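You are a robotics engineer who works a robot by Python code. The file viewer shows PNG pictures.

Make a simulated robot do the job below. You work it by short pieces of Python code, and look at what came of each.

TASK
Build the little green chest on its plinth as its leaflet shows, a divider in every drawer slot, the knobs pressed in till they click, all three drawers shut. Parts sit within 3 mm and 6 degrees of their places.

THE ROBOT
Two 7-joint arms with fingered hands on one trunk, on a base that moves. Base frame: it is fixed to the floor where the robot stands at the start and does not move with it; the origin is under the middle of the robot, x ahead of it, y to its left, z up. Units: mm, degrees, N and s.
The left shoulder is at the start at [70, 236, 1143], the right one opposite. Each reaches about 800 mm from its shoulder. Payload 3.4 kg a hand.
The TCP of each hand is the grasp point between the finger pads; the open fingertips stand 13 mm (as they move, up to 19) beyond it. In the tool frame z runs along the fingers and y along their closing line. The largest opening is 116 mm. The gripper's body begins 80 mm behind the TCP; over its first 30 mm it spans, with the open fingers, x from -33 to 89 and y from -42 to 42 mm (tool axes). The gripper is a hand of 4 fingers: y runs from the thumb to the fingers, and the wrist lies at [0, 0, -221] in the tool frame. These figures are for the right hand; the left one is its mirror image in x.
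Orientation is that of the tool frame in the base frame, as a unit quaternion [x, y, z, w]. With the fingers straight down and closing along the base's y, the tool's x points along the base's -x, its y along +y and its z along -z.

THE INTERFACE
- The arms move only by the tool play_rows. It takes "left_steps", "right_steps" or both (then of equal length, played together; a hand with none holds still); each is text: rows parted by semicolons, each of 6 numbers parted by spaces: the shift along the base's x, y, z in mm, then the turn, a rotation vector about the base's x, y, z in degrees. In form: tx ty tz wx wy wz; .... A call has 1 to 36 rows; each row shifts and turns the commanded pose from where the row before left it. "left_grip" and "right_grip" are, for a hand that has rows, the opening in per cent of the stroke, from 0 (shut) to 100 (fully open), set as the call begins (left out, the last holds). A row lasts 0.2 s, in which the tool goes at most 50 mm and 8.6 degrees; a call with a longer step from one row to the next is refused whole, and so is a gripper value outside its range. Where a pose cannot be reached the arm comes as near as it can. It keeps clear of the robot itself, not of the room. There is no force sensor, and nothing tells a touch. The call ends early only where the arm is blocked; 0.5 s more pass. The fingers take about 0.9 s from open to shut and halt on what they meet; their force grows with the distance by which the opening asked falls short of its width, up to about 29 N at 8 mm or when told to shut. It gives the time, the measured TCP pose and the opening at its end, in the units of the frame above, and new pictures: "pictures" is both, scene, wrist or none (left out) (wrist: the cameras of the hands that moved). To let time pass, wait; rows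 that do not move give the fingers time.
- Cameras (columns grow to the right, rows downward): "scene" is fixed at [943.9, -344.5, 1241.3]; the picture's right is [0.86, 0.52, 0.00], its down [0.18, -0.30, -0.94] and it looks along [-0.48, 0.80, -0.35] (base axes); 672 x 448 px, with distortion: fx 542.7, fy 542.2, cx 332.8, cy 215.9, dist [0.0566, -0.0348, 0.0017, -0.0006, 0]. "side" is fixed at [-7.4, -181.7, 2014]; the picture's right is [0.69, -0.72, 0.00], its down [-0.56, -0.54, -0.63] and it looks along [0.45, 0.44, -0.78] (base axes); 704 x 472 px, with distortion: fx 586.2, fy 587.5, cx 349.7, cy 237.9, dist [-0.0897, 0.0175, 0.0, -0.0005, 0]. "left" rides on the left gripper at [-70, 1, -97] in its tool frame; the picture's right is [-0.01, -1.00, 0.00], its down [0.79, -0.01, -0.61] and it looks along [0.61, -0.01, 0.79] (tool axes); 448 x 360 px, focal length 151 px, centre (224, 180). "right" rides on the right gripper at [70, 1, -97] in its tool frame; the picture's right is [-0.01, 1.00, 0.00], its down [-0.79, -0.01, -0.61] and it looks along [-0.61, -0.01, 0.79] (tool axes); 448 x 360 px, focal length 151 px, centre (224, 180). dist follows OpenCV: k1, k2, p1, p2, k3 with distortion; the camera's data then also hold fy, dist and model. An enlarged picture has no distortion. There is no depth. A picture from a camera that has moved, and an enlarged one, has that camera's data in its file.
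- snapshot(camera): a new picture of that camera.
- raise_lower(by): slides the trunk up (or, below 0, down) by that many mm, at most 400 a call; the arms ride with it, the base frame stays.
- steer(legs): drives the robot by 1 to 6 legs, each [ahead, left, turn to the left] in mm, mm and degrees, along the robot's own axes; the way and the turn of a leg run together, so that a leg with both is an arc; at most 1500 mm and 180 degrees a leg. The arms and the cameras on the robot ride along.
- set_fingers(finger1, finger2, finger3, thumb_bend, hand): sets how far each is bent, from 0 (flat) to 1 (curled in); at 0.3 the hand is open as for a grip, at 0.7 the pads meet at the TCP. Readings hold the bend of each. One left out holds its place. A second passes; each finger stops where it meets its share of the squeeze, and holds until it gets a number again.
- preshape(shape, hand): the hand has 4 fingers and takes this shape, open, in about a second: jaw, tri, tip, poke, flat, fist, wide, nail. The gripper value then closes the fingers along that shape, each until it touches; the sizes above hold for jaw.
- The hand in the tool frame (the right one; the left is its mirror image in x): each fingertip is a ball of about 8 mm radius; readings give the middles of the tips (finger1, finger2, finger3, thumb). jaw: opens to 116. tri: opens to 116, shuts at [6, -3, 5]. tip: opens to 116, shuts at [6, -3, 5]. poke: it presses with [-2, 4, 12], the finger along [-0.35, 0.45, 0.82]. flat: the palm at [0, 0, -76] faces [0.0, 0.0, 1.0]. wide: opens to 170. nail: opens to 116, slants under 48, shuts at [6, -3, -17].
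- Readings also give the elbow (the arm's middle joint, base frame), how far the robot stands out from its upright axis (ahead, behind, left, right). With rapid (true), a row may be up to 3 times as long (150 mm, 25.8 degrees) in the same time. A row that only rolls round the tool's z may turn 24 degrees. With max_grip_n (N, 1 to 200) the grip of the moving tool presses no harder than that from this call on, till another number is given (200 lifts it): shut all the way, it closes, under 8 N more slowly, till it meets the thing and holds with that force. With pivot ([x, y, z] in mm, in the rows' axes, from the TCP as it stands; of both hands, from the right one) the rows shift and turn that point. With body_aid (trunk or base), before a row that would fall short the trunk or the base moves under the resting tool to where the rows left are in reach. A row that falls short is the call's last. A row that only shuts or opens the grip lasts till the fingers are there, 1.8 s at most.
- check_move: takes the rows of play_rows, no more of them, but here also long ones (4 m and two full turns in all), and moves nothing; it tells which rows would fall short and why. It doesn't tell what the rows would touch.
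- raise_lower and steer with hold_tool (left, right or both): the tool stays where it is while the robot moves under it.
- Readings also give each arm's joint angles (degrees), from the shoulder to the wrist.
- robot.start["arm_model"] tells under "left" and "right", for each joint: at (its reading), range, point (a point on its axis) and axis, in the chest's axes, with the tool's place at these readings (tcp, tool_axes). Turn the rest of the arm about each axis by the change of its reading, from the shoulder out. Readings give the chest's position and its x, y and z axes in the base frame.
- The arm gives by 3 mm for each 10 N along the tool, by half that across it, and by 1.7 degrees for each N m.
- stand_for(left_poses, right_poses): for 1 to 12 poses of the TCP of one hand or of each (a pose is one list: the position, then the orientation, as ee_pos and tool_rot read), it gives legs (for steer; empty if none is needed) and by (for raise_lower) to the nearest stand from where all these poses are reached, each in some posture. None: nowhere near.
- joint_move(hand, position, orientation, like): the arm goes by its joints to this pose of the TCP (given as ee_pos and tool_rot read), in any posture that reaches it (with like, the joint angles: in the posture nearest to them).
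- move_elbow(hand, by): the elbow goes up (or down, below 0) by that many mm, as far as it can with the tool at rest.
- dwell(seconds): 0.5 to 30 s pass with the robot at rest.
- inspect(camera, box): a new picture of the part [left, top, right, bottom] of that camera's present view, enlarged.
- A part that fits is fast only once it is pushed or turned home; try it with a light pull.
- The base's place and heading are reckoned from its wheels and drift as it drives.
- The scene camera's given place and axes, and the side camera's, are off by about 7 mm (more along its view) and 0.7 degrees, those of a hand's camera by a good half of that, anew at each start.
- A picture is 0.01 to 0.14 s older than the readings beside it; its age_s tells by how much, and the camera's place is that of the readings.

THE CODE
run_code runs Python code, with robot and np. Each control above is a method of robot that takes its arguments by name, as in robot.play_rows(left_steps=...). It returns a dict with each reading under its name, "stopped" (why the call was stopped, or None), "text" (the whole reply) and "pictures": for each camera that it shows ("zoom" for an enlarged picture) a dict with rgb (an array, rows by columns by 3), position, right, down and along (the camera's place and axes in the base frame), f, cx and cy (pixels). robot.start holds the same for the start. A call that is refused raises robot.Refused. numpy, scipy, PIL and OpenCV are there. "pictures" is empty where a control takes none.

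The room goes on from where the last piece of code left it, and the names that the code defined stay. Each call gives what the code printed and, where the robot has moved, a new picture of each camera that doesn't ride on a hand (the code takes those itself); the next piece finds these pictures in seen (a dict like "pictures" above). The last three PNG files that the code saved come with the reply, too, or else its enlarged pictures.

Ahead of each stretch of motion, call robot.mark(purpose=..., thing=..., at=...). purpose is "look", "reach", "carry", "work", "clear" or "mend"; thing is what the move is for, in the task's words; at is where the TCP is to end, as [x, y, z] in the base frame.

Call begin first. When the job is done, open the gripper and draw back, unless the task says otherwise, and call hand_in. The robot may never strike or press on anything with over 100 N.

Request:
begin()

```text
The code runs in /workdir/runs/start0.
time: 0.0
left_ee_pos: [315.3, 474.2, 1034.7]
left_tool_rot: [0.0, 1.0, 0.001, 0.0]
left_width: 115.9
left_shape: jaw
left_bend: [0.3, 0.3, 0.3, 0.3]
left_fingertips: [[-18.9, 65.3, 4.7], [18.8, 66.5, 4.9], [18.9, -65.9, 4.7], [-18.8, -66.3, 4.5]]
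left_joint angles: [27.3, 131.7, -31.5, 115.4, -55.6, 77.6, -89.6]
left_elbow: [12.8, 450.4, 1307.0]
right_ee_pos: [406.4, 67.3, 1206.4]
right_tool_rot: [0.0, 1.0, -0.001, -0.002]
right_width: 115.8
right_shape: jaw
right_bend: [0.3, 0.3, 0.3, 0.3]
right_fingertips: [[19.7, 66.1, 5.8], [-18.6, 65.8, 5.2], [-18.0, -65.9, 4.7], [19.3, -66.0, 5.0]]
right_joint angles: [121.2, -5.3, -74.7, 57.9, 112.1, -115.2, -17.6]
right_elbow: [297.2, -183.2, 1289.5]
trunk travel left (down, up): [-650.0, 290.0]
robot x, y, heading: [-0.8, -0.5, -0.2]
stands out: [451.0, 263.0, 550.0, 291.0]
chest position: [1.8, 1.6, 1142.5]
chest axes: [[1.0, 0.0, -0.0019], [0.0, 1.0, -0.0018], [0.0019, 0.0018, 1.0]]
at 0 s; pictures: scene, side
```

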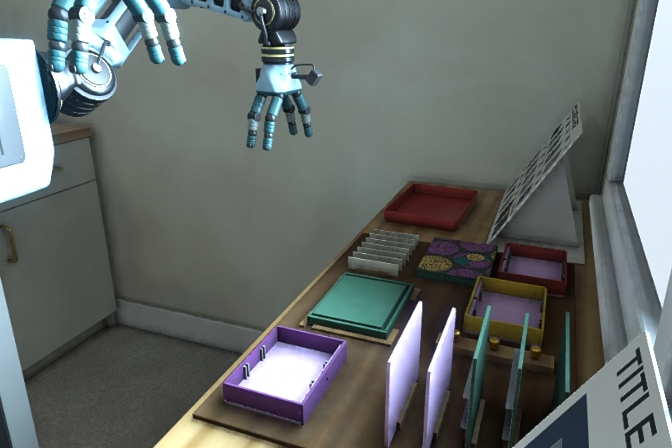

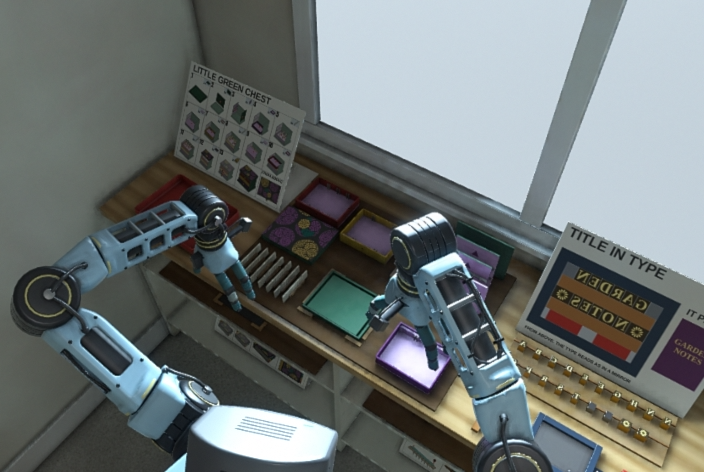

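```python
from PIL import Image
import numpy as np, cv2
def save(p,name):
    Image.fromarray(p['rgb']).save(name)
r=robot.inspect(camera='side',box=[170,55,315,215])
print(r['text'])
save(r['pictures']['zoom'],'a.png')
print({k:v for k,v in r['pictures']['zoom'].items() if k!='rgb'})
print(robot.start.keys())
print(robot.start['arm_model'])
```

```text
2.91 times; it has an f, cx and cy of its own
{'position': array([  -7.4, -181.7, 2014. ]), 'right': array([ 0.6948, -0.7192,  0.    ]), 'down': array([-0.5583, -0.5393, -0.6304]), 'along': array([ 0.4534,  0.438 , -0.7762]), 'f': 1706.2, 'cx': 668.3, 'cy': 540.1, 'age_s': 0.126}
dict_keys(['stopped', 'text', 'time', 'left_ee_pos', 'left_tool_rot', 'left_width', 'left_shape', 'left_bend', 'left_fingertips', 'left_joint angles', 'left_elbow', 'right_ee_pos', 'right_tool_rot', 'right_width', 'right_shape', 'right_bend', 'right_fingertips', 'right_joint angles', 'right_elbow', 'trunk travel left (down, up)', 'robot x, y, heading', 'stands out', 'chest position', 'chest axes', 'pictures', 'arm_model'])
{'left': {'at': [27.32, 131.71, -31.54, 115.41, -55.61, 77.6, -89.64], 'range': [[-66.0, 170.0], [-23.0, 147.0], [-147.0, 147.0], [2.0, 144.0], [-164.0, 164.0], [-115.0, 115.0], [-172.0, 172.0]], 'point': [[67.8, 167.1, 0.5], [67.8, 234.0, 0.6], [42.7, 295.1, 49.2], [10.9, 447.8, 163.9], [109.4, 470.9, 159.2], [311.1, 469.7, 115.5], [311.2, 469.9, 60.5]], 'axis': [[0.0, -1.0, -0.0018], [0.8876, -0.0008, 0.4606], [0.3065, -0.7454, -0.592], [-0.1712, 0.5686, -0.8046], [-0.9773, 0.0055, 0.2119], [0.0064, 1.0, 0.0033], [-0.003, -0.0033, 1.0]], 'slides': [False, False, False, False, False, False, False], 'tcp': [311.7, 470.5, -105.9], 'tool_axes': [[-1.0, 0.0001, -0.003], [0.0001, 1.0, 0.0033], [0.003, 0.0033, -1.0]]}, 'right': {'at':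 [121.18, -5.32, -74.72, 57.86, 112.11, -115.15, -17.56], 'range': [[-66.0, 170.0], [-23.0, 147.0], [-147.0, 147.0], [2.0, 144.0], [-164.0, 164.0], [-115.0, 115.0], [-172.0, 172.0]], 'point': [[67.9, -171.3, -0.1], [67.9, -238.2, -0.2], [137.7, -230.7, 42.2], [294.5, -185.6, 146.4], [344.8, -114.3, 197.8], [400.9, 63.6, 286.2], [401.1, 63.7, 231.2]], 'axis': [[0.0, -1.0, -0.0018], [0.5193, 0.0016, -0.8546], [0.8509, 0.0918, 0.5173], [-0.4801, -0.264, 0.8366], [0.2721, 0.8618, 0.4281], [0.9533, -0.3019, 0.0018], [0.0028, 0.0027, -1.0]], 'slides': [False, False, False, False, False, False, False], 'tcp': [401.6, 64.2, 64.7], 'tool_axes': [[-1.0, 0.0001, -0.0028], [0.0001, 1.0, 0.0027], [0.0028, 0.0027, -1.0]]}}
at 0 s; pictures: a.png
```

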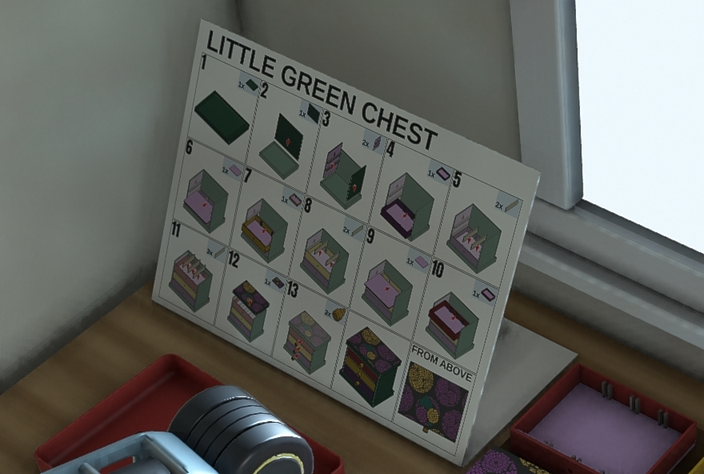

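```python
def zoom(cam,box,name):
    r=robot.inspect(camera=cam,box=box)
    p=r['pictures']['zoom']; save(p,name); print(name,r['text'],p['rgb'].shape)
    return p
zoom('side',[182,68,254,128],'a.png')
zoom('side',[236,90,308,150],'b.png')
zoom('side',[172,100,244,175],'c.png')
```

```text
a.png 7.67 times; it has an f, cx and cy of its own (474, 704, 3)
b.png 7.78 times; it has an f, cx and cy of its own (474, 704, 3)
c.png 6.20 times; it has an f, cx and cy of its own (474, 704, 3)
at 0 s; pictures: a.png, b.png, c.png
```

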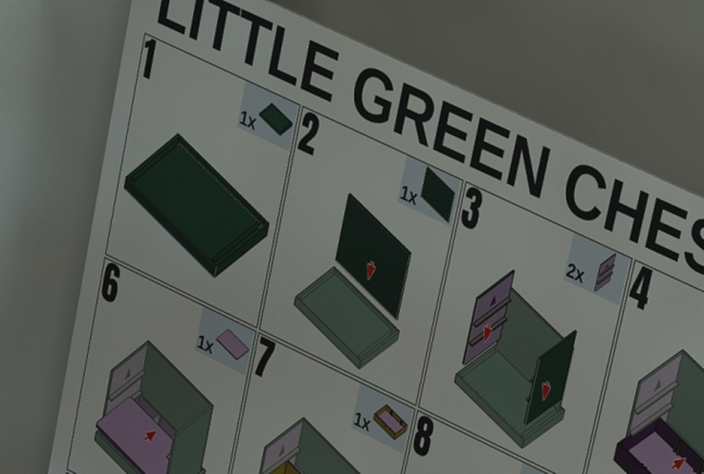

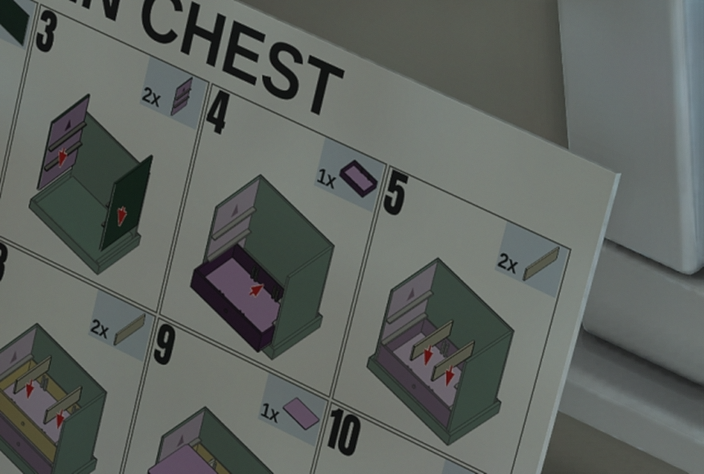

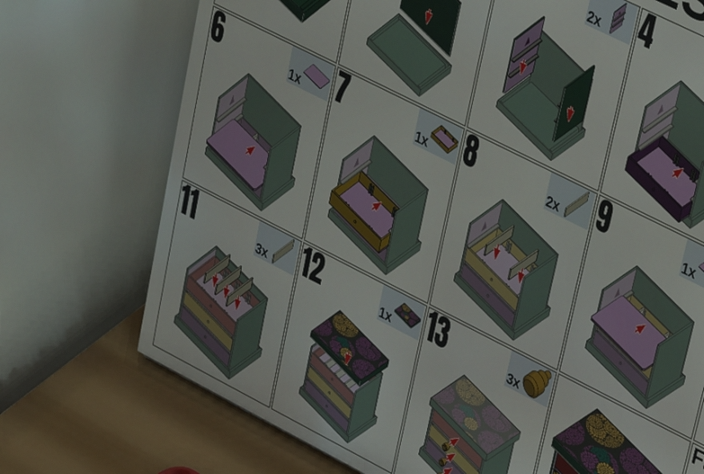

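```python
zoom('side',[226,120,304,185],'a.png')
zoom('side',[205,150,295,215],'b.png')
zoom('side',[230,170,520,400],'c.png')
```

```text
a.png 7.21 times; it has an f, cx and cy of its own (474, 704, 3)
b.png 7.23 times; it has an f, cx and cy of its own (474, 704, 3)
c.png 2.04 times; it has an f, cx and cy of its own (474, 704, 3)
at 0 s; pictures: a.png, b.png, c.png
```

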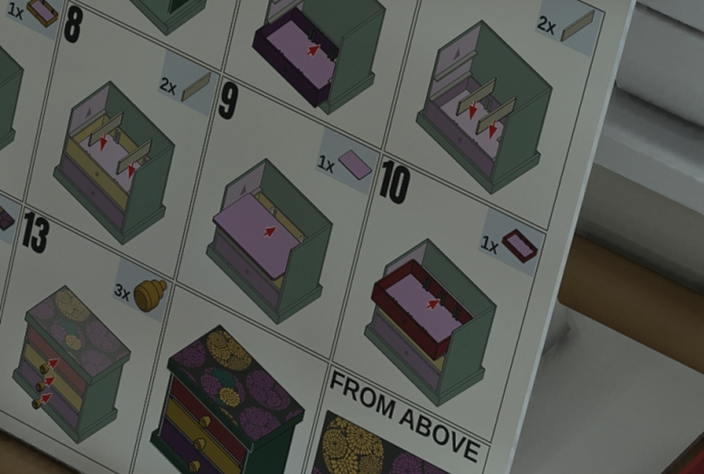

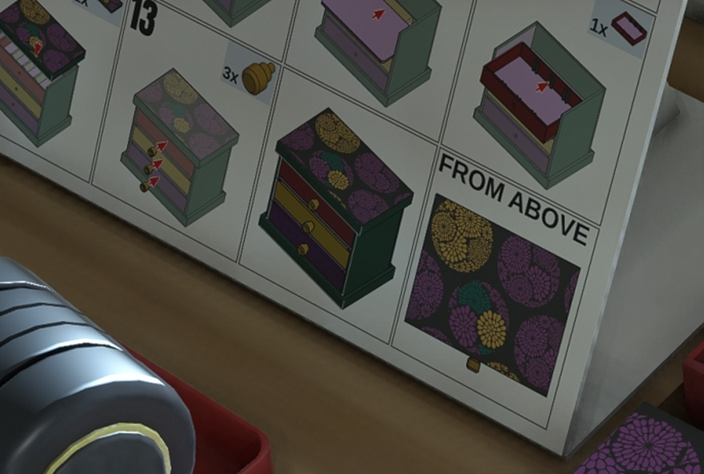

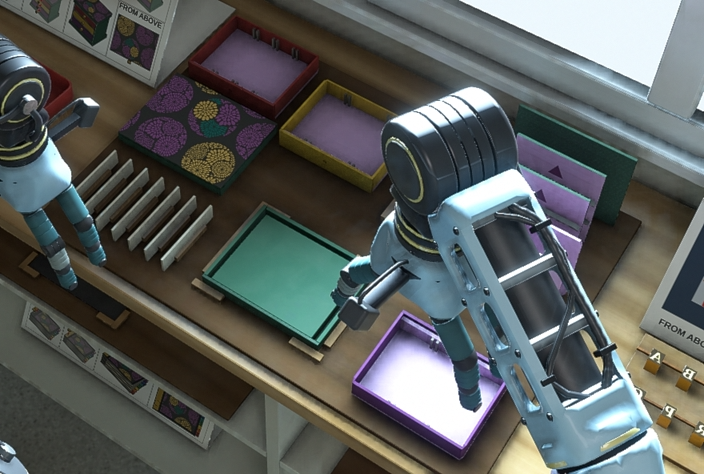

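```python
zoom('scene',[200,260,440,440],'a.png')
zoom('scene',[370,280,600,448],'b.png')
zoom('scene',[330,200,590,350],'c.png')
```

```text
a.png 2.52 times; it has an f, cx and cy of its own (448, 672, 3)
b.png 2.69 times; it has an f, cx and cy of its own (448, 672, 3)
c.png 2.61 times; it has an f, cx and cy of its own (448, 672, 3)
at 0 s; pictures: a.png, b.png, c.png
```

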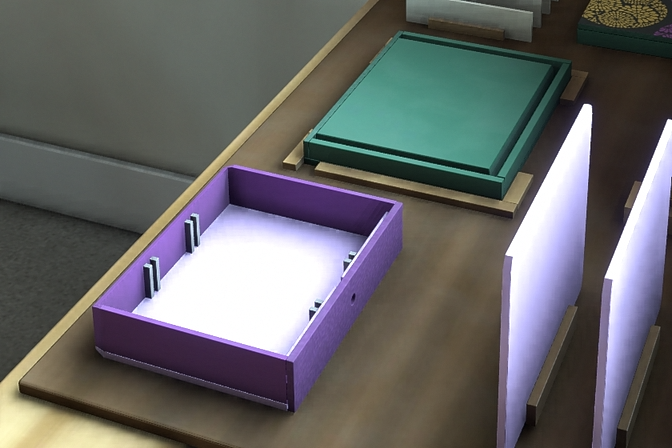

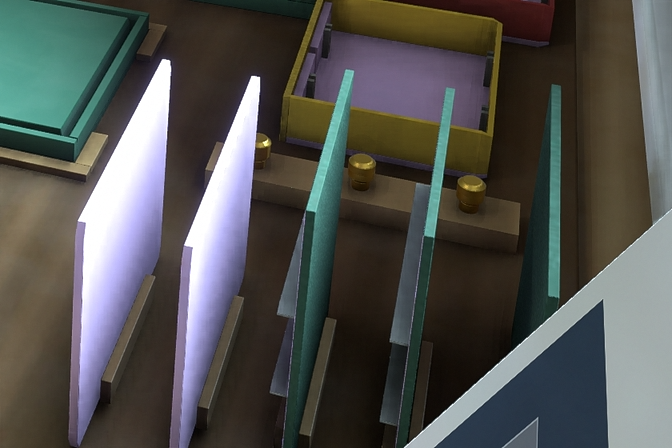

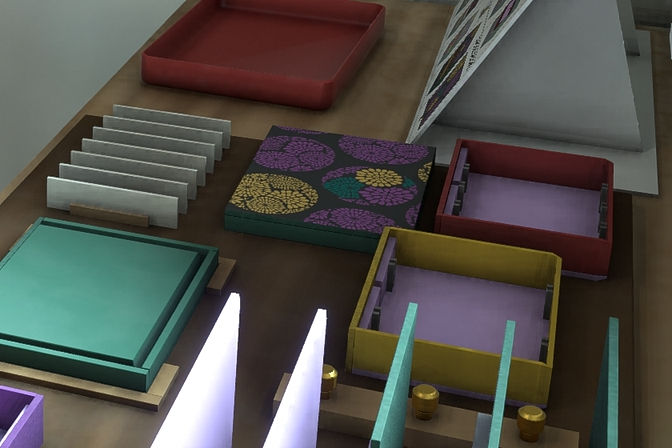

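```python
for c,n in (('left','a.png'),('right','b.png')):
    r=robot.snapshot(camera=c); p=r['pictures'][c]
    Image.fromarray(p['rgb']).resize((896,720),Image.LANCZOS).save(n)
    print({k:v for k,v in p.items() if k!='rgb'})
print({k:v for k,v in robot.start['pictures']['scene'].items() if k!='rgb'})
print({k:v for k,v in robot.start['pictures']['side'].items() if k!='rgb'})
```

```text
{'position': array([ 384.5,  474. , 1131.2]), 'right': array([ 0.0099, -1.    ,  0.0018]), 'down': array([-0.7945, -0.0068,  0.6073]), 'along': array([-0.6072, -0.0074, -0.7945]), 'f': 151.3, 'cx': 224.0, 'cy': 180.0, 'age_s': 0.133}
{'position': array([ 337.7,   69.7, 1304. ]), 'right': array([ 0.0082,  1.    , -0.0011]), 'down': array([ 0.794 , -0.0059,  0.6078]), 'along': array([ 0.6078, -0.0059, -0.7941]), 'f': 151.3, 'cx': 224.0, 'cy': 180.0, 'age_s': 0.135}
{'position': array([ 943.9, -344.5, 1241.3]), 'right': array([0.8568, 0.5157, 0.    ]), 'down': array([ 0.1813, -0.3013, -0.9361]), 'along': array([-0.4827,  0.8021, -0.3516]), 'f': 542.7, 'cx': 332.8, 'cy': 215.9, 'fy': 542.2, 'dist': array([ 0.0566, -0.0348,  0.0017, -0.0006,  0.    ]), 'model': 'radial', 'age_s': 0.138}
{'position': array([  -7.4, -181.7, 2014. ]), 'right': array([ 0.6948, -0.7192,  0.    ]), 'down': array([-0.5583, -0.5393, -0.6304]), 'along': array([ 0.4534,  0.438 , -0.7762]), 'f': 586.2, 'cx': 349.7, 'cy': 237.9, 'fy': 587.5, 'dist': array([-0.0897,  0.0175,  0.    , -0.0005,  0.    ]), 'model': 'radial', 'age_s': 0.126}
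at 0 s; pictures: a.png, b.png
```

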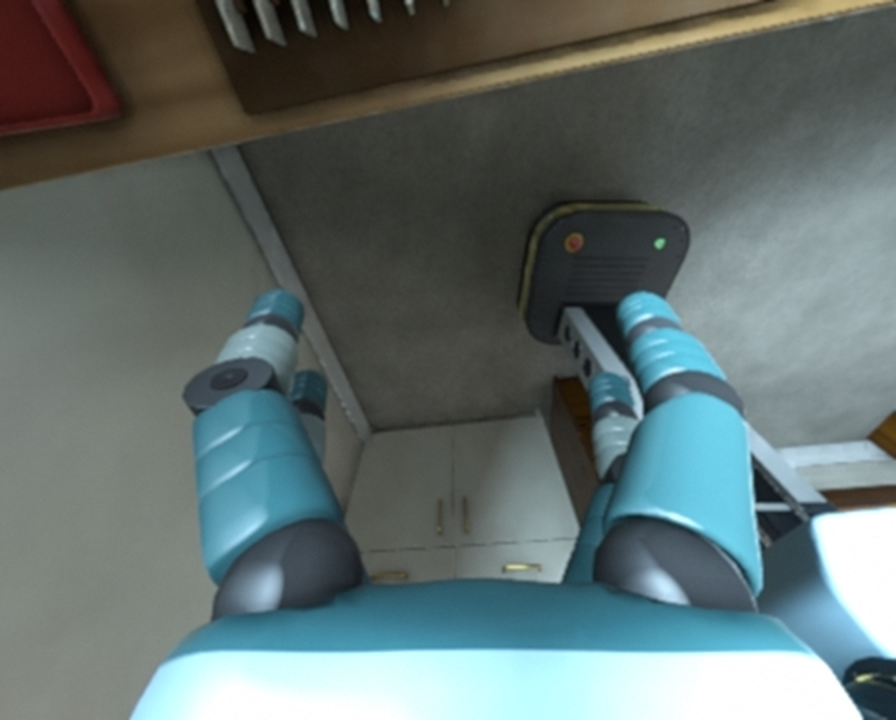

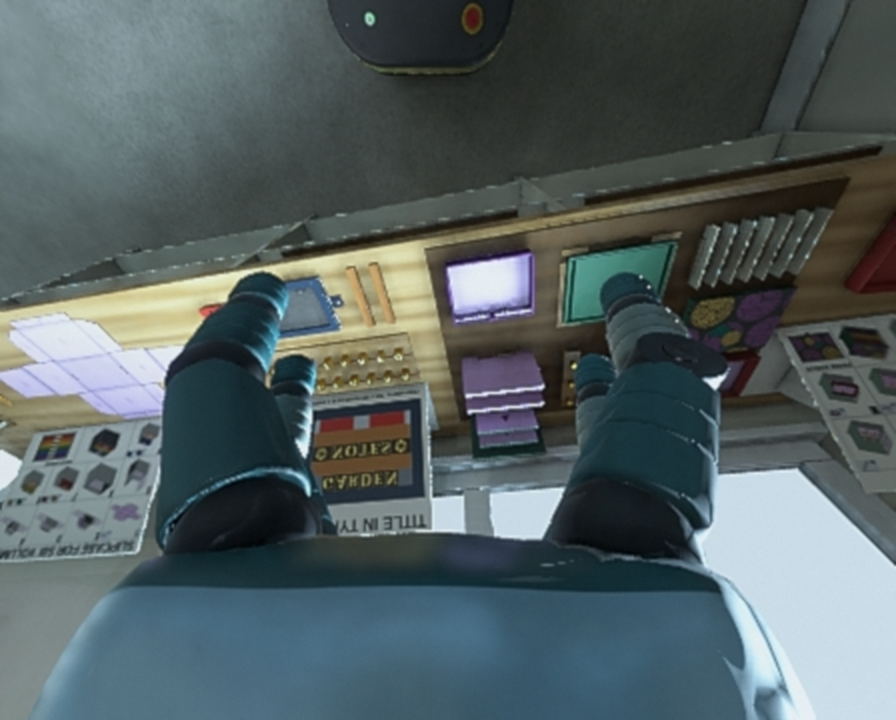

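```python
import time
from PIL import ImageDraw
from scipy.spatial.transform import Rotation as Rot
from scipy.optimize import least_squares
np.set_printoptions(precision=2,suppress=True,linewidth=150)
P={}
def grid(p,name,step=50,sc=1.5,gamma=0.75,pts=None):
    a=(255*(p['rgb']/255.)**gamma).astype(np.uint8)
    im=Image.fromarray(a); w,h=im.size
    im=im.resize((int(w*sc),int(h*sc)),Image.BICUBIC); d=ImageDraw.Draw(im)
    for x in range(0,w,step):
        d.line([(x*sc,0),(x*sc,8)],fill=(255,255,0)); d.text((x*sc+2,8),str(x),fill=(255,255,0))
    for y in range(0,h,step):
        d.line([(0,y*sc),(8,y*sc)],fill=(255,255,0)); d.text((10,y*sc-4),str(y),fill=(255,255,0))
    im.save(name)
def Z(cam,box,key,name=None,gamma=0.75):
    p=robot.inspect(camera=cam,box=[int(round(b)) for b in box])['pictures']['zoom']; p['cam']=cam
    P[key]=p
    if name:
        Image.fromarray((255*(p['rgb']/255.)**gamma).astype(np.uint8)).save(name)
    return p
t=time.time()
Z('scene',[295,262,430,352],'s_pl','a.png')
Z('side',[292,258,402,352],'d_pl','b.png')
Z('scene',[212,318,362,430],'s_pd','c.png')
print(time.time()-t)
for k in P: print(k,P[k]['f'],P[k]['cx'],P[k]['cy'],P[k]['rgb'].shape)
```

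```text
3.0650715827941895
s_pl 2706.9 188.1 -228.8 (448, 672, 3)
d_pl 2945.9 365.3 -101.0 (474, 704, 3)
s_pd 2197.8 520.1 -411.3 (448, 672, 3)
at 0 s; pictures: a.png, b.png, c.png
```

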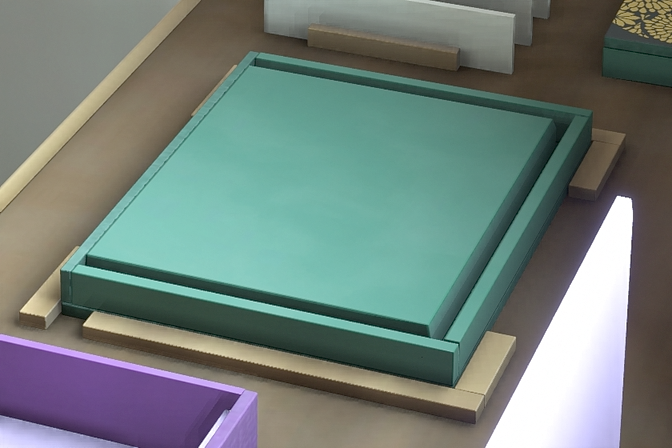

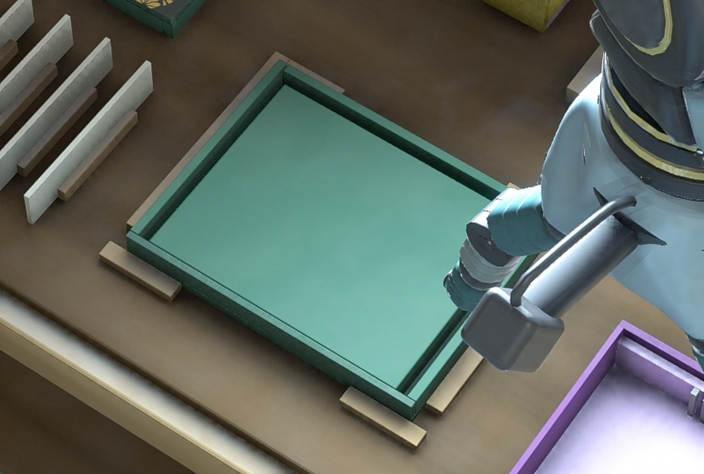

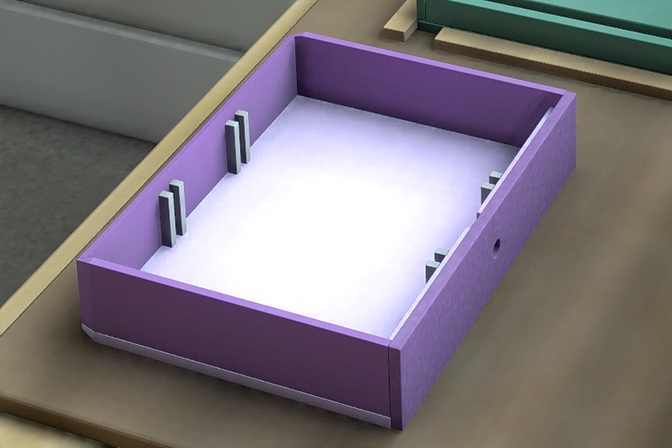

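```python
Z('side',[365,315,470,402],'d_pd','a.png')
Z('side',[255,170,400,270],'d_dr','b.png',0.6)
Z('side',[230,230,325,310],'d_dv','c.png',0.6)
```

```text
at 0 s; pictures: a.png, b.png, c.png
```

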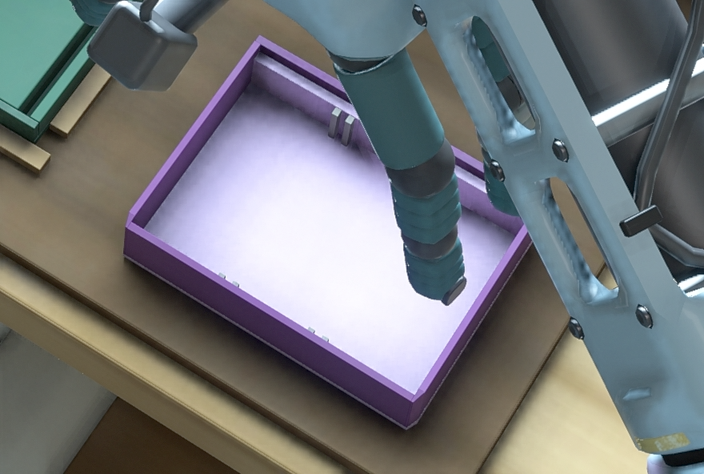

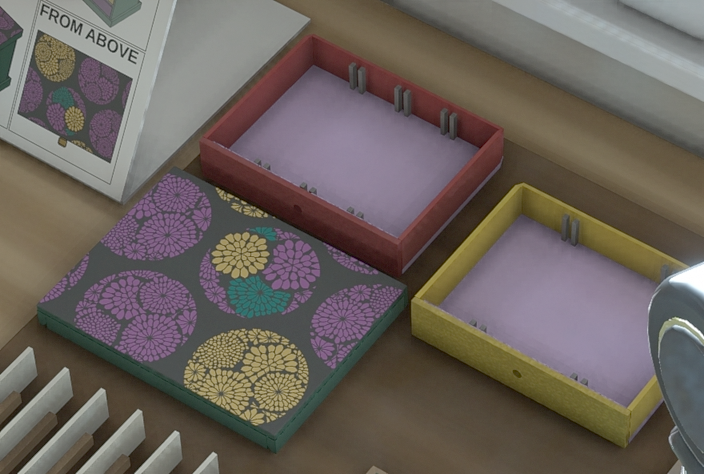

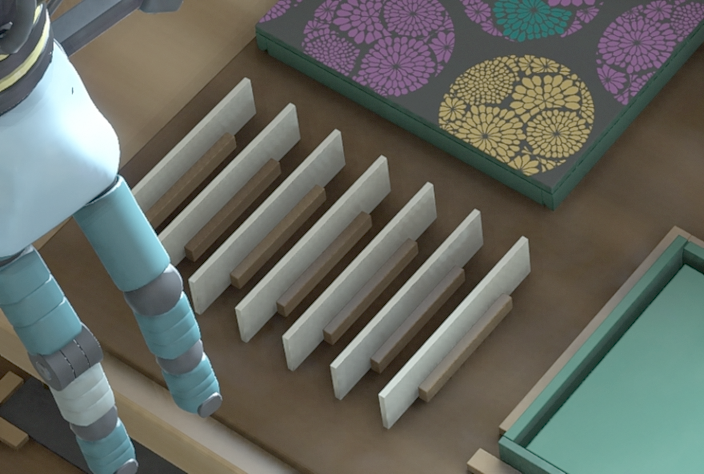

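```python
Z('scene',[338,220,438,287],'s_dv','a.png',0.6)
Z('scene',[410,225,520,298],'s_lid','b.png',0.6)
Z('scene',[455,235,590,355],'s_dr','c.png',0.6)
```

```text
at 0 s; pictures: a.png, b.png, c.png
```

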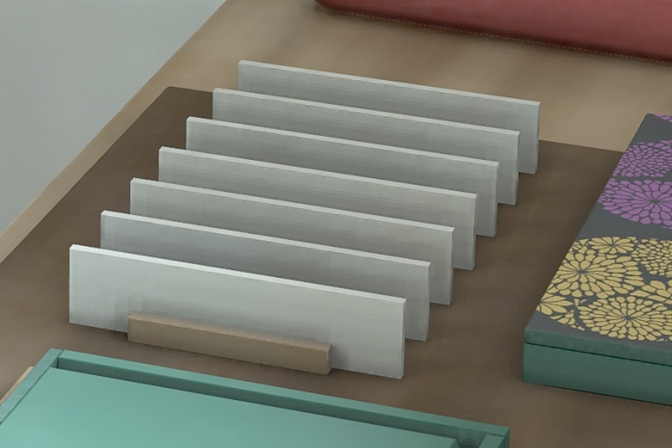

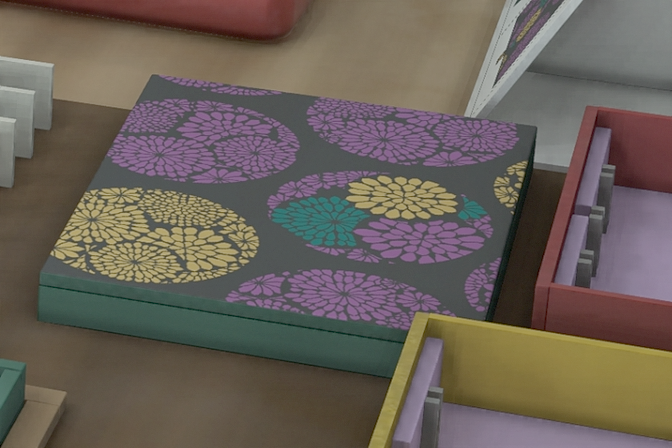

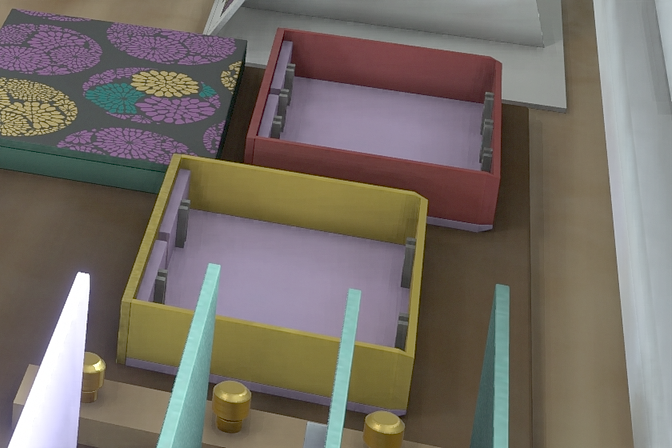

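```python
Z('side',[430,210,540,320],'d_rk','a.png',0.6)
Z('scene',[440,300,590,448],'s_rk','b.png',0.6)
Z('scene',[440,315,560,385],'s_kn','c.png',0.6)
```

```text
at 0 s; pictures: a.png, b.png, c.png
```

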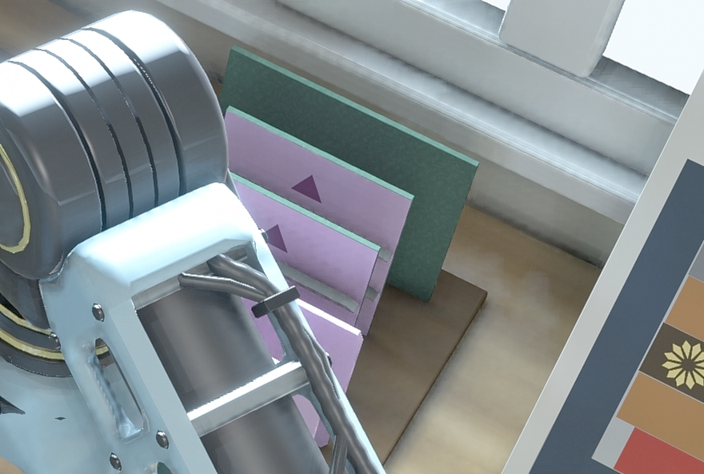

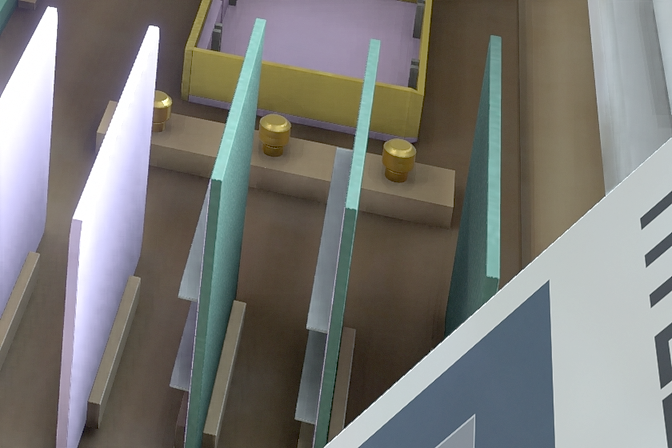

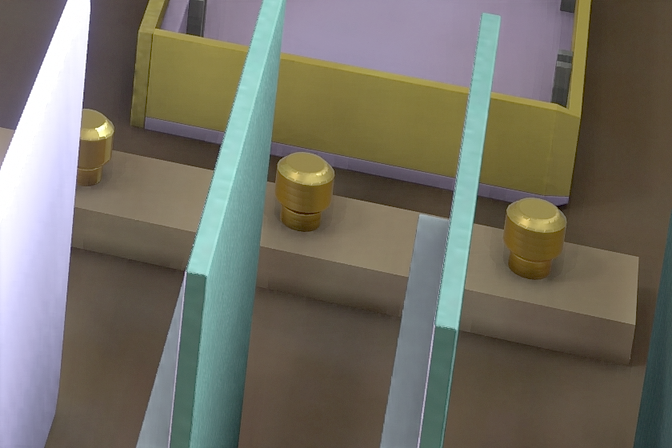

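```python
CAL={}  # camera corrections: cam -> (dpos, rotvec)
def campose(p):
    pos=np.array(p['position'],float); Rm=np.array([p['right'],p['down'],p['along']],float).T
    U,S,Vt=np.linalg.svd(Rm); Rm=U@Vt
    c=CAL.get(p.get('cam'))
    if c is not None:
        pos=pos+Rm@c[:3]; Rm=Rm@Rot.from_rotvec(np.radians(c[3:6])).as_matrix()
    return pos,Rm
def ray(p,u,v):
    if isinstance(p,str): p=P[p]
    pos,Rm=campose(p); d=Rm@np.array([(u-p['cx'])/p['f'],(v-p['cy'])/p['f'],1.]); return pos,d/np.linalg.norm(d)
def proj(p,X):
    if isinstance(p,str): p=P[p]
    pos,Rm=campose(p); c=(np.atleast_2d(X)-pos)@Rm
    o=np.stack([p['cx']+p['f']*c[:,0]/c[:,2],p['cy']+p['f']*c[:,1]/c[:,2]],1)
    return o[0] if np.ndim(X)==1 else o
def tri(obs):
    A=np.zeros((3,3));b=np.zeros(3);rs=[ray(*o) for o in obs]
    for o,d in rs:
        M=np.eye(3)-np.outer(d,d);A+=M;b+=M@o
    X=np.linalg.solve(A,b)
    return X,[float(np.linalg.norm(np.cross(X-o,d))) for o,d in rs]
def hit(p,u,v,z):
    o,d=ray(p,u,v); return o+d*(z-o[2])/d[2]
OB={
'plFL':[('s_pl',249,51),('d_pl',127,233)],
'plBL':[('s_pl',592,110),('d_pl',281,61)],
'plFR':[('s_pl',61,265),('d_pl',416,402)],
'pliBL':[('s_pl',553,119),('d_pl',286,84)],
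'pliFR':[('s_pl',86,255),('d_pl',397,389)],
'pdFarL':[('s_pd',576,93),('d_pd',260,37)],
'pdNearR':[('s_pd',77,259),('d_pd',411,402)],
'lidNL':[('s_lid',153,74),('d_dr',38,305)],
'lidFL':[('s_lid',537,126),('d_dr',175,166)],
'lidNR':[('s_lid',40,273),('d_dr',275,436)],
'redFL':[('s_dr',277,29),('d_dr',201,141)],
'redFR':[('s_dr',247,136),('d_dr',402,247)],
'yelFL':[('s_dr',174,154),('d_dr',411,302)],
'yelFR':[('s_dr',121,298),('d_dr',628,416)],
'dv1n':[('s_dv',71,248),('d_dv',382,396)],
'dv1f':[('s_dv',405,297),('d_dv',526,238)],
'dv7f':[('s_dv',539,101),('d_dv',247,79)],
'bkL':[('s_rk',496,37),('d_rk',233,47)],
'bkR':[('s_rk',492,278),('d_rk',478,162)],
's2L':[('s_rk',375,40),('d_rk',230,107)],
's2R':[('s_rk',351,209),('d_rk',413,197)],
's1R':[('s_rk',217,180),('d_rk',379,248)],
}
for k,o in OB.items():
    X,e=tri(o); print(k,X,np.round(e,1))
Z('scene',[235,85,335,160],'s_lh','a.png'); Z('side',[180,245,270,320],'d_lh','b.png'); Z('scene',[35,0,200,90],'s_rh','c.png')
```

```text
plFL [483.58 457.5  777.27] [5. 5.]
plBL [613.33 478.83 776.43] [6.8 6.8]
plFR [511.79 287.23 780.8 ] [4. 4.]
pliBL [604.15 466.07 776.47] [6.2 6.2]
pliFR [512.36 300.26 777.65] [4.6 4.6]
pdFarL [609.41 242.81 790.53] [4.8 4.8]
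pdNearR [518.61  81.73 790.09] [2.7 2.7]
lidNL [564.04 708.01 774.61] [7.8 7.8]
lidFL [693.86 732.02 774.23] [8.5 8.5]
lidNR [592.71 539.43 774.92] [6.6 6.6]
redFL [710.91 725.89 787.3 ] [8.2 8.2]
redFR [733.98 578.18 789.85] [8.5 8.5]
yelFL [708.32 545.92 787.82] [7.7 7.7]
yelFR [730.99 399.77 790.28] [6.7 6.7]
dv1n [461.94 506.88 783.04] [5.7 5.7]
dv1f [561.83 523.24 784.23] [6.8 6.8]
dv7f [536.48 681.36 782.66] [7.6 7.6]
bkL [884.11 296.15 894.9 ] [6.7 6.7]
bkR [909.66 141.82 894.4 ] [4.6 4.6]
s2L [844.   268.43 895.98] [5.7 5.7]
s2R [862.65 154.04 895.05] [4.8 4.8]
s1R [819.15 146.82 895.41] [4.4 4.4]
at 0 s; pictures: a.png, b.png, c.png
```

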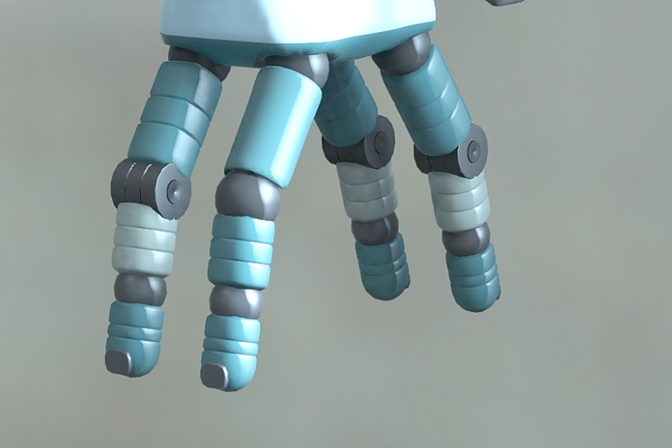

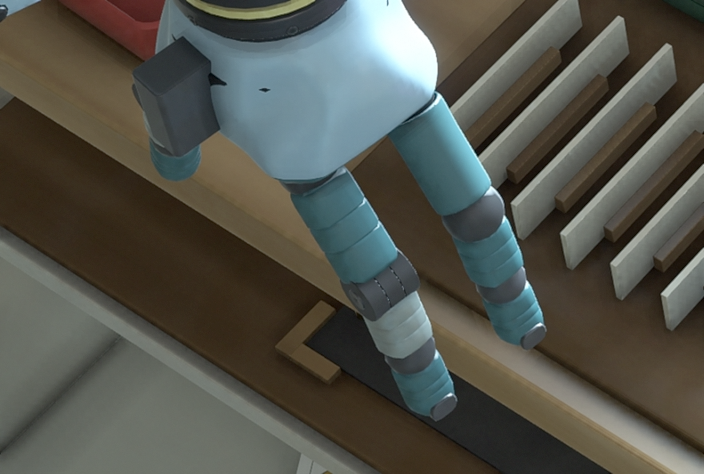

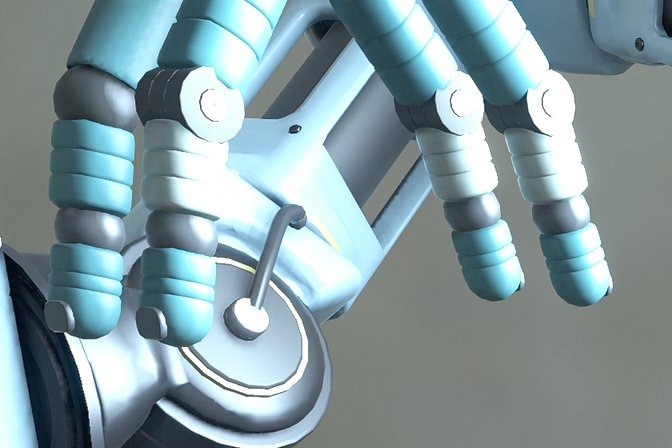

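```python
Z('right',[208,105,352,175],'r_a','a.png',0.7)
Z('right',[215,165,320,240],'r_b','b.png',0.7)
Z('right',[335,85,435,200],'r_c','c.png',0.6)
print(P['r_a']['f'],P['r_a']['rgb'].shape)
```

```text
470.7 (360, 448, 3)
at 0 s; pictures: a.png, b.png, c.png
```

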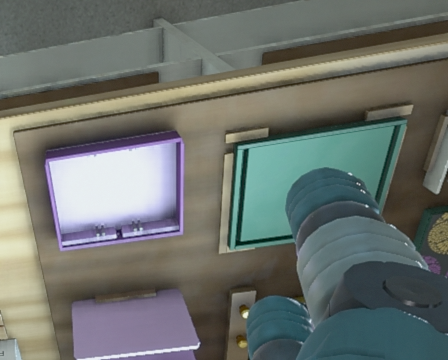

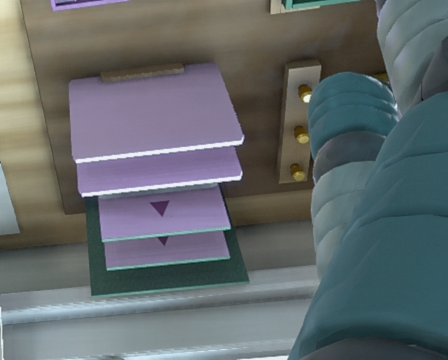

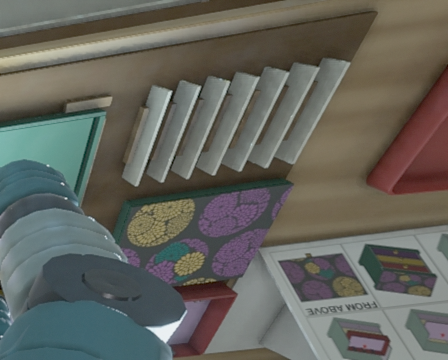

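```python
S0=robot.start
def pose_of(s,h): return np.array(s[h+'_ee_pos'],float),Rot.from_quat(s[h+'_tool_rot'])
def tips(s,h):
    p,R=pose_of(s,h); return p+R.apply(np.array(s[h+'_fingertips'],float))
tl=tips(S0,'left');tr=tips(S0,'right')
KN=[('s_lh',228,365,tl[3]),('s_lh',133,351,tl[2]),('s_lh',474,289,tl[0]),('s_lh',383,277,tl[1]),
('d_lh',518,325,tl[3]),('d_lh',427,396,tl[2]),('d_lh',176,158,tl[1]),
('s_rh',85,303,tr[3]),('s_rh',177,311,tr[2]),('s_rh',490,271,tr[0]),('s_rh',580,276,tr[1]),('d_pd',435,274,tr[2])]
for k,u,v,X in KN: print(k,(u,v),proj(k,X), 8*P[k]['f']/np.linalg.norm(X-P[k]['position']))
OB['plFL'].append(('r_a',406,119)); OB['plFR'].append(('r_a',235,143))
OB['plBR']=[('s_pl',459,343),('r_a',229,249)]
OB['pdFarL'].append(('r_a',184,235)); OB['pdFarR']=[('s_pd',402,348),('r_a',60,250)]
OB['bkL'].append(('r_b',248,281)); OB['bkR'].append(('r_b',91,296))
OB['s2L'].append(('r_b',229,258)); OB['s2R'].append(('r_b',107,269))
OB['s1R'].append(('r_b',103,241)); OB['s1L']=[('s_rk',261,20),('r_b',230,229)]
OB['lidNL'].append(('r_c',294,184))
OB['dv1n'].append(('r_c',170,91)); OB['dv1f'].append(('r_c',137,186))
LEVEL=[['plFL','plBL','plFR','plBR'],['pdFarL','pdNearR','pdFarR','redFL','redFR','yelFL','yelFR'],['lidNL','lidFL','lidNR'],['dv1n','dv1f','dv7f'],['bkL','bkR','s2L','s2R','s1R','s1L']]
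def bundle(cams=('scene','side','right'),verbose=True):
    names=list(OB); X0=np.array([tri(OB[n])[0] for n in names])
    x0=np.concatenate([np.concatenate([CAL.get(c,np.zeros(6)) for c in cams]),X0.ravel()])
    nc=6*len(cams)
    def res(x):
        for i,c in enumerate(cams): CAL[c]=x[6*i:6*i+6]
        X=x[nc:].reshape(-1,3); r=[]
        for i,c in enumerate(cams):
            s=1 if c in('scene','side') else .55
            r+=list(CAL[c][:3]/(np.array([5,5,9])*s))+list(CAL[c][3:]/(.6*s))
        for n,Xi in zip(names,X):
            for k,u,v in OB[n]: r+=list((proj(k,Xi)-[u,v])/1.5)
        for k,u,v,Xk in KN:
            sg=max(2,0.9*P[k]['f']/np.linalg.norm(Xk-P[k]['position'])); r+=list((proj(k,Xk)-[u,v])/sg)
        for g in LEVEL:
            z=np.array([X[names.index(n),2] for n in g]); r+=list((z-z.mean())/.3)
        return np.array(r)
    s=least_squares(res,x0,loss='soft_l1'); res(s.x)
    PT=dict(zip(names,s.x[nc:].reshape(-1,3)))
    if verbose:
        print({c:CAL[c] for c in cams},s.cost)
        for n in names: print(n,PT[n],[tuple(np.round(proj(k,PT[n])-[u,v],1)) for k,u,v in OB[n]])
        for k,u,v,X in KN: print(k,proj(k,X)-[u,v])
    return PT
PT=bundle()
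```

```text
s_lh (228, 365) [171.98 316.33] 26.205860867224416
s_lh (133, 351) [ 75.22 302.89] 25.587233828750367
s_lh (474, 289) [420.69 242.35] 23.73524283843023
s_lh (383, 277) [330.41 231.06] 23.25856782325462
d_lh (518, 325) [555.29 304.03] 24.54231569940816
d_lh (427, 396) [463.06 375.39] 24.74582950795912
d_lh (176, 158) [208.38 139.89] 23.348403547128168
s_rh (85, 303) [ 15.52 251.1 ] 27.47261767230718
s_rh (177, 311) [108.78 256.09] 28.84634012932674
s_rh (490, 271) [436.98 227.66] 24.537157664223535
s_rh (580, 276) [527.91 230.29] 25.53808053713252
d_pd (435, 274) [568.08 183.7 ] 26.769912745422165
{'scene': array([-2.13, -2.72, -9.27,  0.55, -0.81,  0.19]), 'side': array([ 24.27,  -6.68, -20.55,   0.06,  -0.36,   0.21]), 'right': array([-0.12,  0.41,  0.36, -0.06,  0.17, -0.38])} 80.97076390056502
plFL [482.42 434.41 803.5 ] [(np.float64(0.6), np.float64(-1.5)), (np.float64(0.4), np.float64(2.5)), (np.float64(0.3), np.float64(0.6))]
plBL [611.03 455.29 803.41] [(np.float64(-0.9), np.float64(-1.0)), (np.float64(1.2), np.float64(-1.6))]
plFR [511.57 267.08 803.77] [(np.float64(0.5), np.float64(2.8)), (np.float64(-1.7), np.float64(3.4)), (np.float64(1.6), np.float64(5.0))]
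pliBL [601.81 443.31 802.34] [(np.float64(0.1), np.float64(-0.1)), (np.float64(0.0), np.float64(0.2))]
pliFR [512.69 279.44 802.59] [(np.float64(0.1), np.float64(-0.1)), (np.float64(0.0), np.float64(0.2))]
pdFarL [609.4  223.02 814.43] [(np.float64(-0.1), np.float64(1.2)), (np.float64(-1.0), np.float64(-1.0)), (np.float64(-2.2), np.float64(-1.0))]
pdNearR [521.29  63.13 814.19] [(np.float64(-0.5), np.float64(-1.3)), (np.float64(0.9), np.float64(-0.6))]
lidNL [560.05 682.61 801.84] [(np.float64(0.3), np.float64(1.0)), (np.float64(-0.1), np.float64(0.1)), (np.float64(0.5), np.float64(-1.6))]
lidFL [687.93 705.97 801.72] [(np.float64(-0.2), np.float64(-0.1)), (np.float64(0.2), np.float64(-0.3))]
lidNR [589.88 515.45 801.67] [(np.float64(-0.0), np.float64(-0.7)), (np.float64(0.5), np.float64(0.2))]
redFL [704.83 700.01 814.34] [(np.float64(0.3), np.float64(-0.4)), (np.float64(0.0), np.float64(0.4))]
redFR [729.32 555.07 814.42] [(np.float64(-0.5), np.float64(3.2)), (np.float64(-0.4), np.float64(-1.2))]
yelFL [704.02 521.93 814.3 ] [(np.float64(-0.8), np.float64(-0.2)), (np.float64(0.5), np.float64(-1.3))]
yelFR [727.82 378.28 814.44] [(np.float64(-0.2), np.float64(2.1)), (np.float64(-0.8), np.float64(-0.6))]
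dv1n [460.82 483.36 809.94] [(np.float64(0.5), np.float64(-2.2)), (np.float64(0.5), np.float64(1.0)), (np.float64(-0.5), np.float64(-0.3))]
dv1f [559.58 500.26 810.13] [(np.float64(-0.1), np.float64(1.0)), (np.float64(-0.4), np.float64(-0.8)), (np.float64(-0.4), np.float64(-0.9))]
dv7f [533.03 656.13 810.04] [(np.float64(-0.1), np.float64(0.1)), (np.float64(-0.0), np.float64(-0.2))]
bkL [880.31 274.92 917.26] [(np.float64(-0.5), np.float64(0.2)), (np.float64(0.4), np.float64(-0.4)), (np.float64(0.5), np.float64(0.8))]
bkR [906.06 121.14 917.19] [(np.float64(0.3), np.float64(-1.2)), (np.float64(0.6), np.float64(1.8)), (np.float64(0.1), np.float64(1.0))]
s2L [841.2  248.23 917.4 ] [(np.float64(0.7), np.float64(0.5)), (np.float64(-1.1), np.float64(0.7)), (np.float64(-0.5), np.float64(-1.1))]
s2R [860.35 133.98 917.27] [(np.float64(0.3), np.float64(-0.4)), (np.float64(-0.0), np.float64(0.7)), (np.float64(-0.3), np.float64(0.1))]
s1R [817.89 127.13 917.3 ] [(np.float64(0.5), np.float64(-0.3)), (np.float64(-0.3), np.float64(0.7)), (np.float64(-0.8), np.float64(-0.3))]
plBR [639.45 292.41 803.57] [(np.float64(-0.3), np.float64(0.4)), (np.float64(3.1), np.float64(2.3))]
pdFarR [633.09  80.88 814.33] [(np.float64(-0.2), np.float64(-0.0)), (np.float64(0.6), np.float64(1.3))]
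s1L [798.52 241.62 917.31] [(np.float64(0.4), np.float64(-0.2)), (np.float64(-0.4), np.float64(-1.9))]
s_lh [ 0.82 -1.58]
s_lh [ 0.23 -0.6 ]
s_lh [-0.83 -1.23]
s_lh [ 0.78 -0.11]
d_lh [-2.11 -0.82]
d_lh [-2.2  -1.29]
d_lh [1.22 5.56]
s_rh [-0.38  1.49]
s_rh [-1.3  -1.62]
s_rh [-0.06  4.26]
s_rh [-0.94  1.7 ]
d_pd [ 60.52 -78.89]
at 0 s; pictures: none, as the robot has not moved
```

```python
KN[-1]=('d_pd',435,274,tr[3])
CAL.clear()
import builtins
def bundle(cams=('scene','side','right'),verbose=True):
    names=list(OB); X0=np.array([tri(OB[n])[0] for n in names])
    x0=np.concatenate([np.concatenate([CAL.get(c,np.zeros(6)) for c in cams]),X0.ravel()])
    nc=6*len(cams)
    def rob(e):
        e=np.asarray(e); return e/(1+(e/2)**2)**.25
    def res(x):
        for i,c in enumerate(cams): CAL[c]=x[6*i:6*i+6]
        X=x[nc:].reshape(-1,3); r=[]
        for i,c in enumerate(cams):
            s=1 if c in('scene','side') else .55
            r+=list(CAL[c][:3]/(np.array([5,5,9])*s))+list(CAL[c][3:]/(.6*s))
        for n,Xi in zip(names,X):
            for k,u,v in OB[n]: r+=list(rob((proj(k,Xi)-[u,v])/1.5))
        for k,u,v,Xk in KN:
            sg=max(2,0.9*P[k]['f']/np.linalg.norm(Xk-P[k]['position'])); r+=list(rob((proj(k,Xk)-[u,v])/sg))
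        for g in LEVEL:
            z=np.array([X[names.index(n),2] for n in g]); r+=list((z-z.mean())/.3)
        return np.array(r)
    s=least_squares(res,x0); res(s.x)
    PT=dict(zip(names,s.x[nc:].reshape(-1,3)))
    if verbose:
        print({c:CAL[c] for c in cams},s.cost)
        for n in names: print(n,PT[n],np.array([proj(k,PT[n])-[u,v] for k,u,v in OB[n]]).round(1).tolist())
        for k,u,v,X in KN: print(k,proj(k,X)-[u,v])
    return PT
PT=bundle()
```

```text
{'scene': array([-6.  , -3.02, -6.56,  0.54, -0.64,  0.38]), 'side': array([  9.17,  -3.44, -14.29,   0.11,   0.27,   0.34]), 'right': array([ 0.64, -0.39,  1.68,  0.01,  0.02, -0.24])} 35.291850302990866
plFL [482.23 432.38 804.6 ] [[0.7, -1.4], [0.6, 2.4], [0.5, 0.4]]
plBL [610.39 452.32 804.5 ] [[-0.9, -1.1], [1.3, -1.6]]
plFR [510.17 266.25 804.85] [[0.6, 2.3], [-1.4, 3.2], [2.1, 4.4]]
pliBL [601.14 440.57 803.36] [[0.1, -0.1], [0.0, 0.2]]
pliFR [511.29 278.58 803.46] [[0.1, -0.1], [0.0, 0.2]]
pdFarL [607.44 221.96 815.3 ] [[-0.2, 0.9], [-0.7, -1.2], [-1.9, -1.4]]
pdNearR [518.49  63.57 815.04] [[-0.6, -2.1], [1.4, -0.6]]
lidNL [560.87 677.93 803.06] [[0.3, 0.9], [-0.5, -0.0], [-0.2, -1.2]]
lidFL [688.3  700.09 802.94] [[-0.0, -0.2], [0.1, -0.0]]
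lidNR [589.69 512.   802.87] [[-0.0, -0.9], [0.7, 0.1]]
redFL [705.13 694.39 815.24] [[0.5, -0.2], [-0.2, 0.8]]
redFR [728.7  550.69 815.32] [[-0.4, 3.2], [-0.6, -0.9]]
yelFL [703.36 517.96 815.18] [[-0.7, -0.2], [0.5, -1.0]]
yelFR [726.3  375.41 815.33] [[-0.2, 1.9], [-0.9, -0.5]]
dv1n [460.99 480.99 811.03] [[0.5, -1.9], [0.6, 0.9], [-0.4, -0.4]]
dv1f [559.4  497.26 811.22] [[-0.2, 0.9], [-0.4, -0.9], [-0.4, -0.9]]
dv7f [533.9  651.76 811.17] [[-0.1, 0.4], [-0.1, -0.3]]
bkL [877.82 272.37 917.3 ] [[-0.4, 0.1], [0.3, -0.3], [0.4, 1.0]]
bkR [902.86 119.28 917.25] [[0.4, -1.1], [0.4, 1.8], [-0.0, 1.1]]
s2L [838.73 246.06 917.45] [[0.7, 0.5], [-0.9, 0.7], [-0.5, -1.1]]
s2R [857.32 132.36 917.32] [[0.3, -0.4], [-0.0, 0.5], [-0.3, 0.1]]
s1R [814.92 125.83 917.34] [[0.4, -0.3], [-0.2, 0.4], [-0.6, -0.4]]
plBR [637.97 290.26 804.67] [[-0.4, 0.5], [3.0, 2.3]]
pdFarR [630.51  80.25 815.22] [[-0.2, 0.0], [0.5, 0.9]]
s1L [796.21 239.69 917.38] [[0.4, -0.1], [-0.3, -1.8]]
s_lh [ 1.12 -1.21]
s_lh [-0.08  0.03]
s_lh [-1.16 -1.77]
s_lh [-0.04 -0.41]
d_lh [ 0.23 -3.47]
d_lh [ 0.04 -3.21]
d_lh [-1.58  3.02]
s_rh [-1.36  2.07]
s_rh [-1.22 -1.31]
s_rh [0.02 3.96]
s_rh [-0.02  1.12]
d_pd [ 2.27 -0.66]
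at 0 s; pictures: none, as the robot has not moved
```

```python
TH=np.radians(9.3)
RT=Rot.from_rotvec([0,0,TH])
def T(X): return RT.inv().apply(X)   # base->table
def B(X): return RT.apply(X)
for n in PT: print(n,T(PT[n]))
Z('scene',[300,300,345,330],'s_g1','a.png'); Z('scene',[365,312,410,342],'s_g2','b.png'); Z('scene',[385,272,430,302],'s_g3','c.png')
```

```text
plFL [545.76 348.77 804.6 ]
plBL [675.46 347.74 804.5 ]
plFR [546.49 180.3  804.85]
pliBL [664.43 337.63 803.36]
pliFR [549.59 192.29 803.46]
pdFarL [635.32 120.88 815.3 ]
pdNearR [521.95 -21.06 815.04]
lidNL [663.05 578.38 803.06]
lidFL [792.39 579.66 802.94]
lidNR [664.69 409.98 802.87]
redFL [808.07 571.32 815.24]
redFR [808.12 425.69 815.32]
yelFL [777.82 397.49 815.18]
yelFR [777.42 253.1  815.33]
dv1n [532.66 400.18 811.03]
dv1f [632.4  400.33 811.22]
dv7f [632.21 556.92 811.17]
bkL [910.29 126.93 917.3 ]
bkR [910.27 -28.19 917.25]
s2L [867.47 107.29 917.45]
s2R [867.44  -7.93 917.32]
s1R [824.55  -7.52 917.34]
plBR [676.5  183.35 804.67]
pdFarR [635.2  -22.69 815.22]
s1L [824.48 107.86 917.38]
at 0 s; pictures: a.png, b.png, c.png
```

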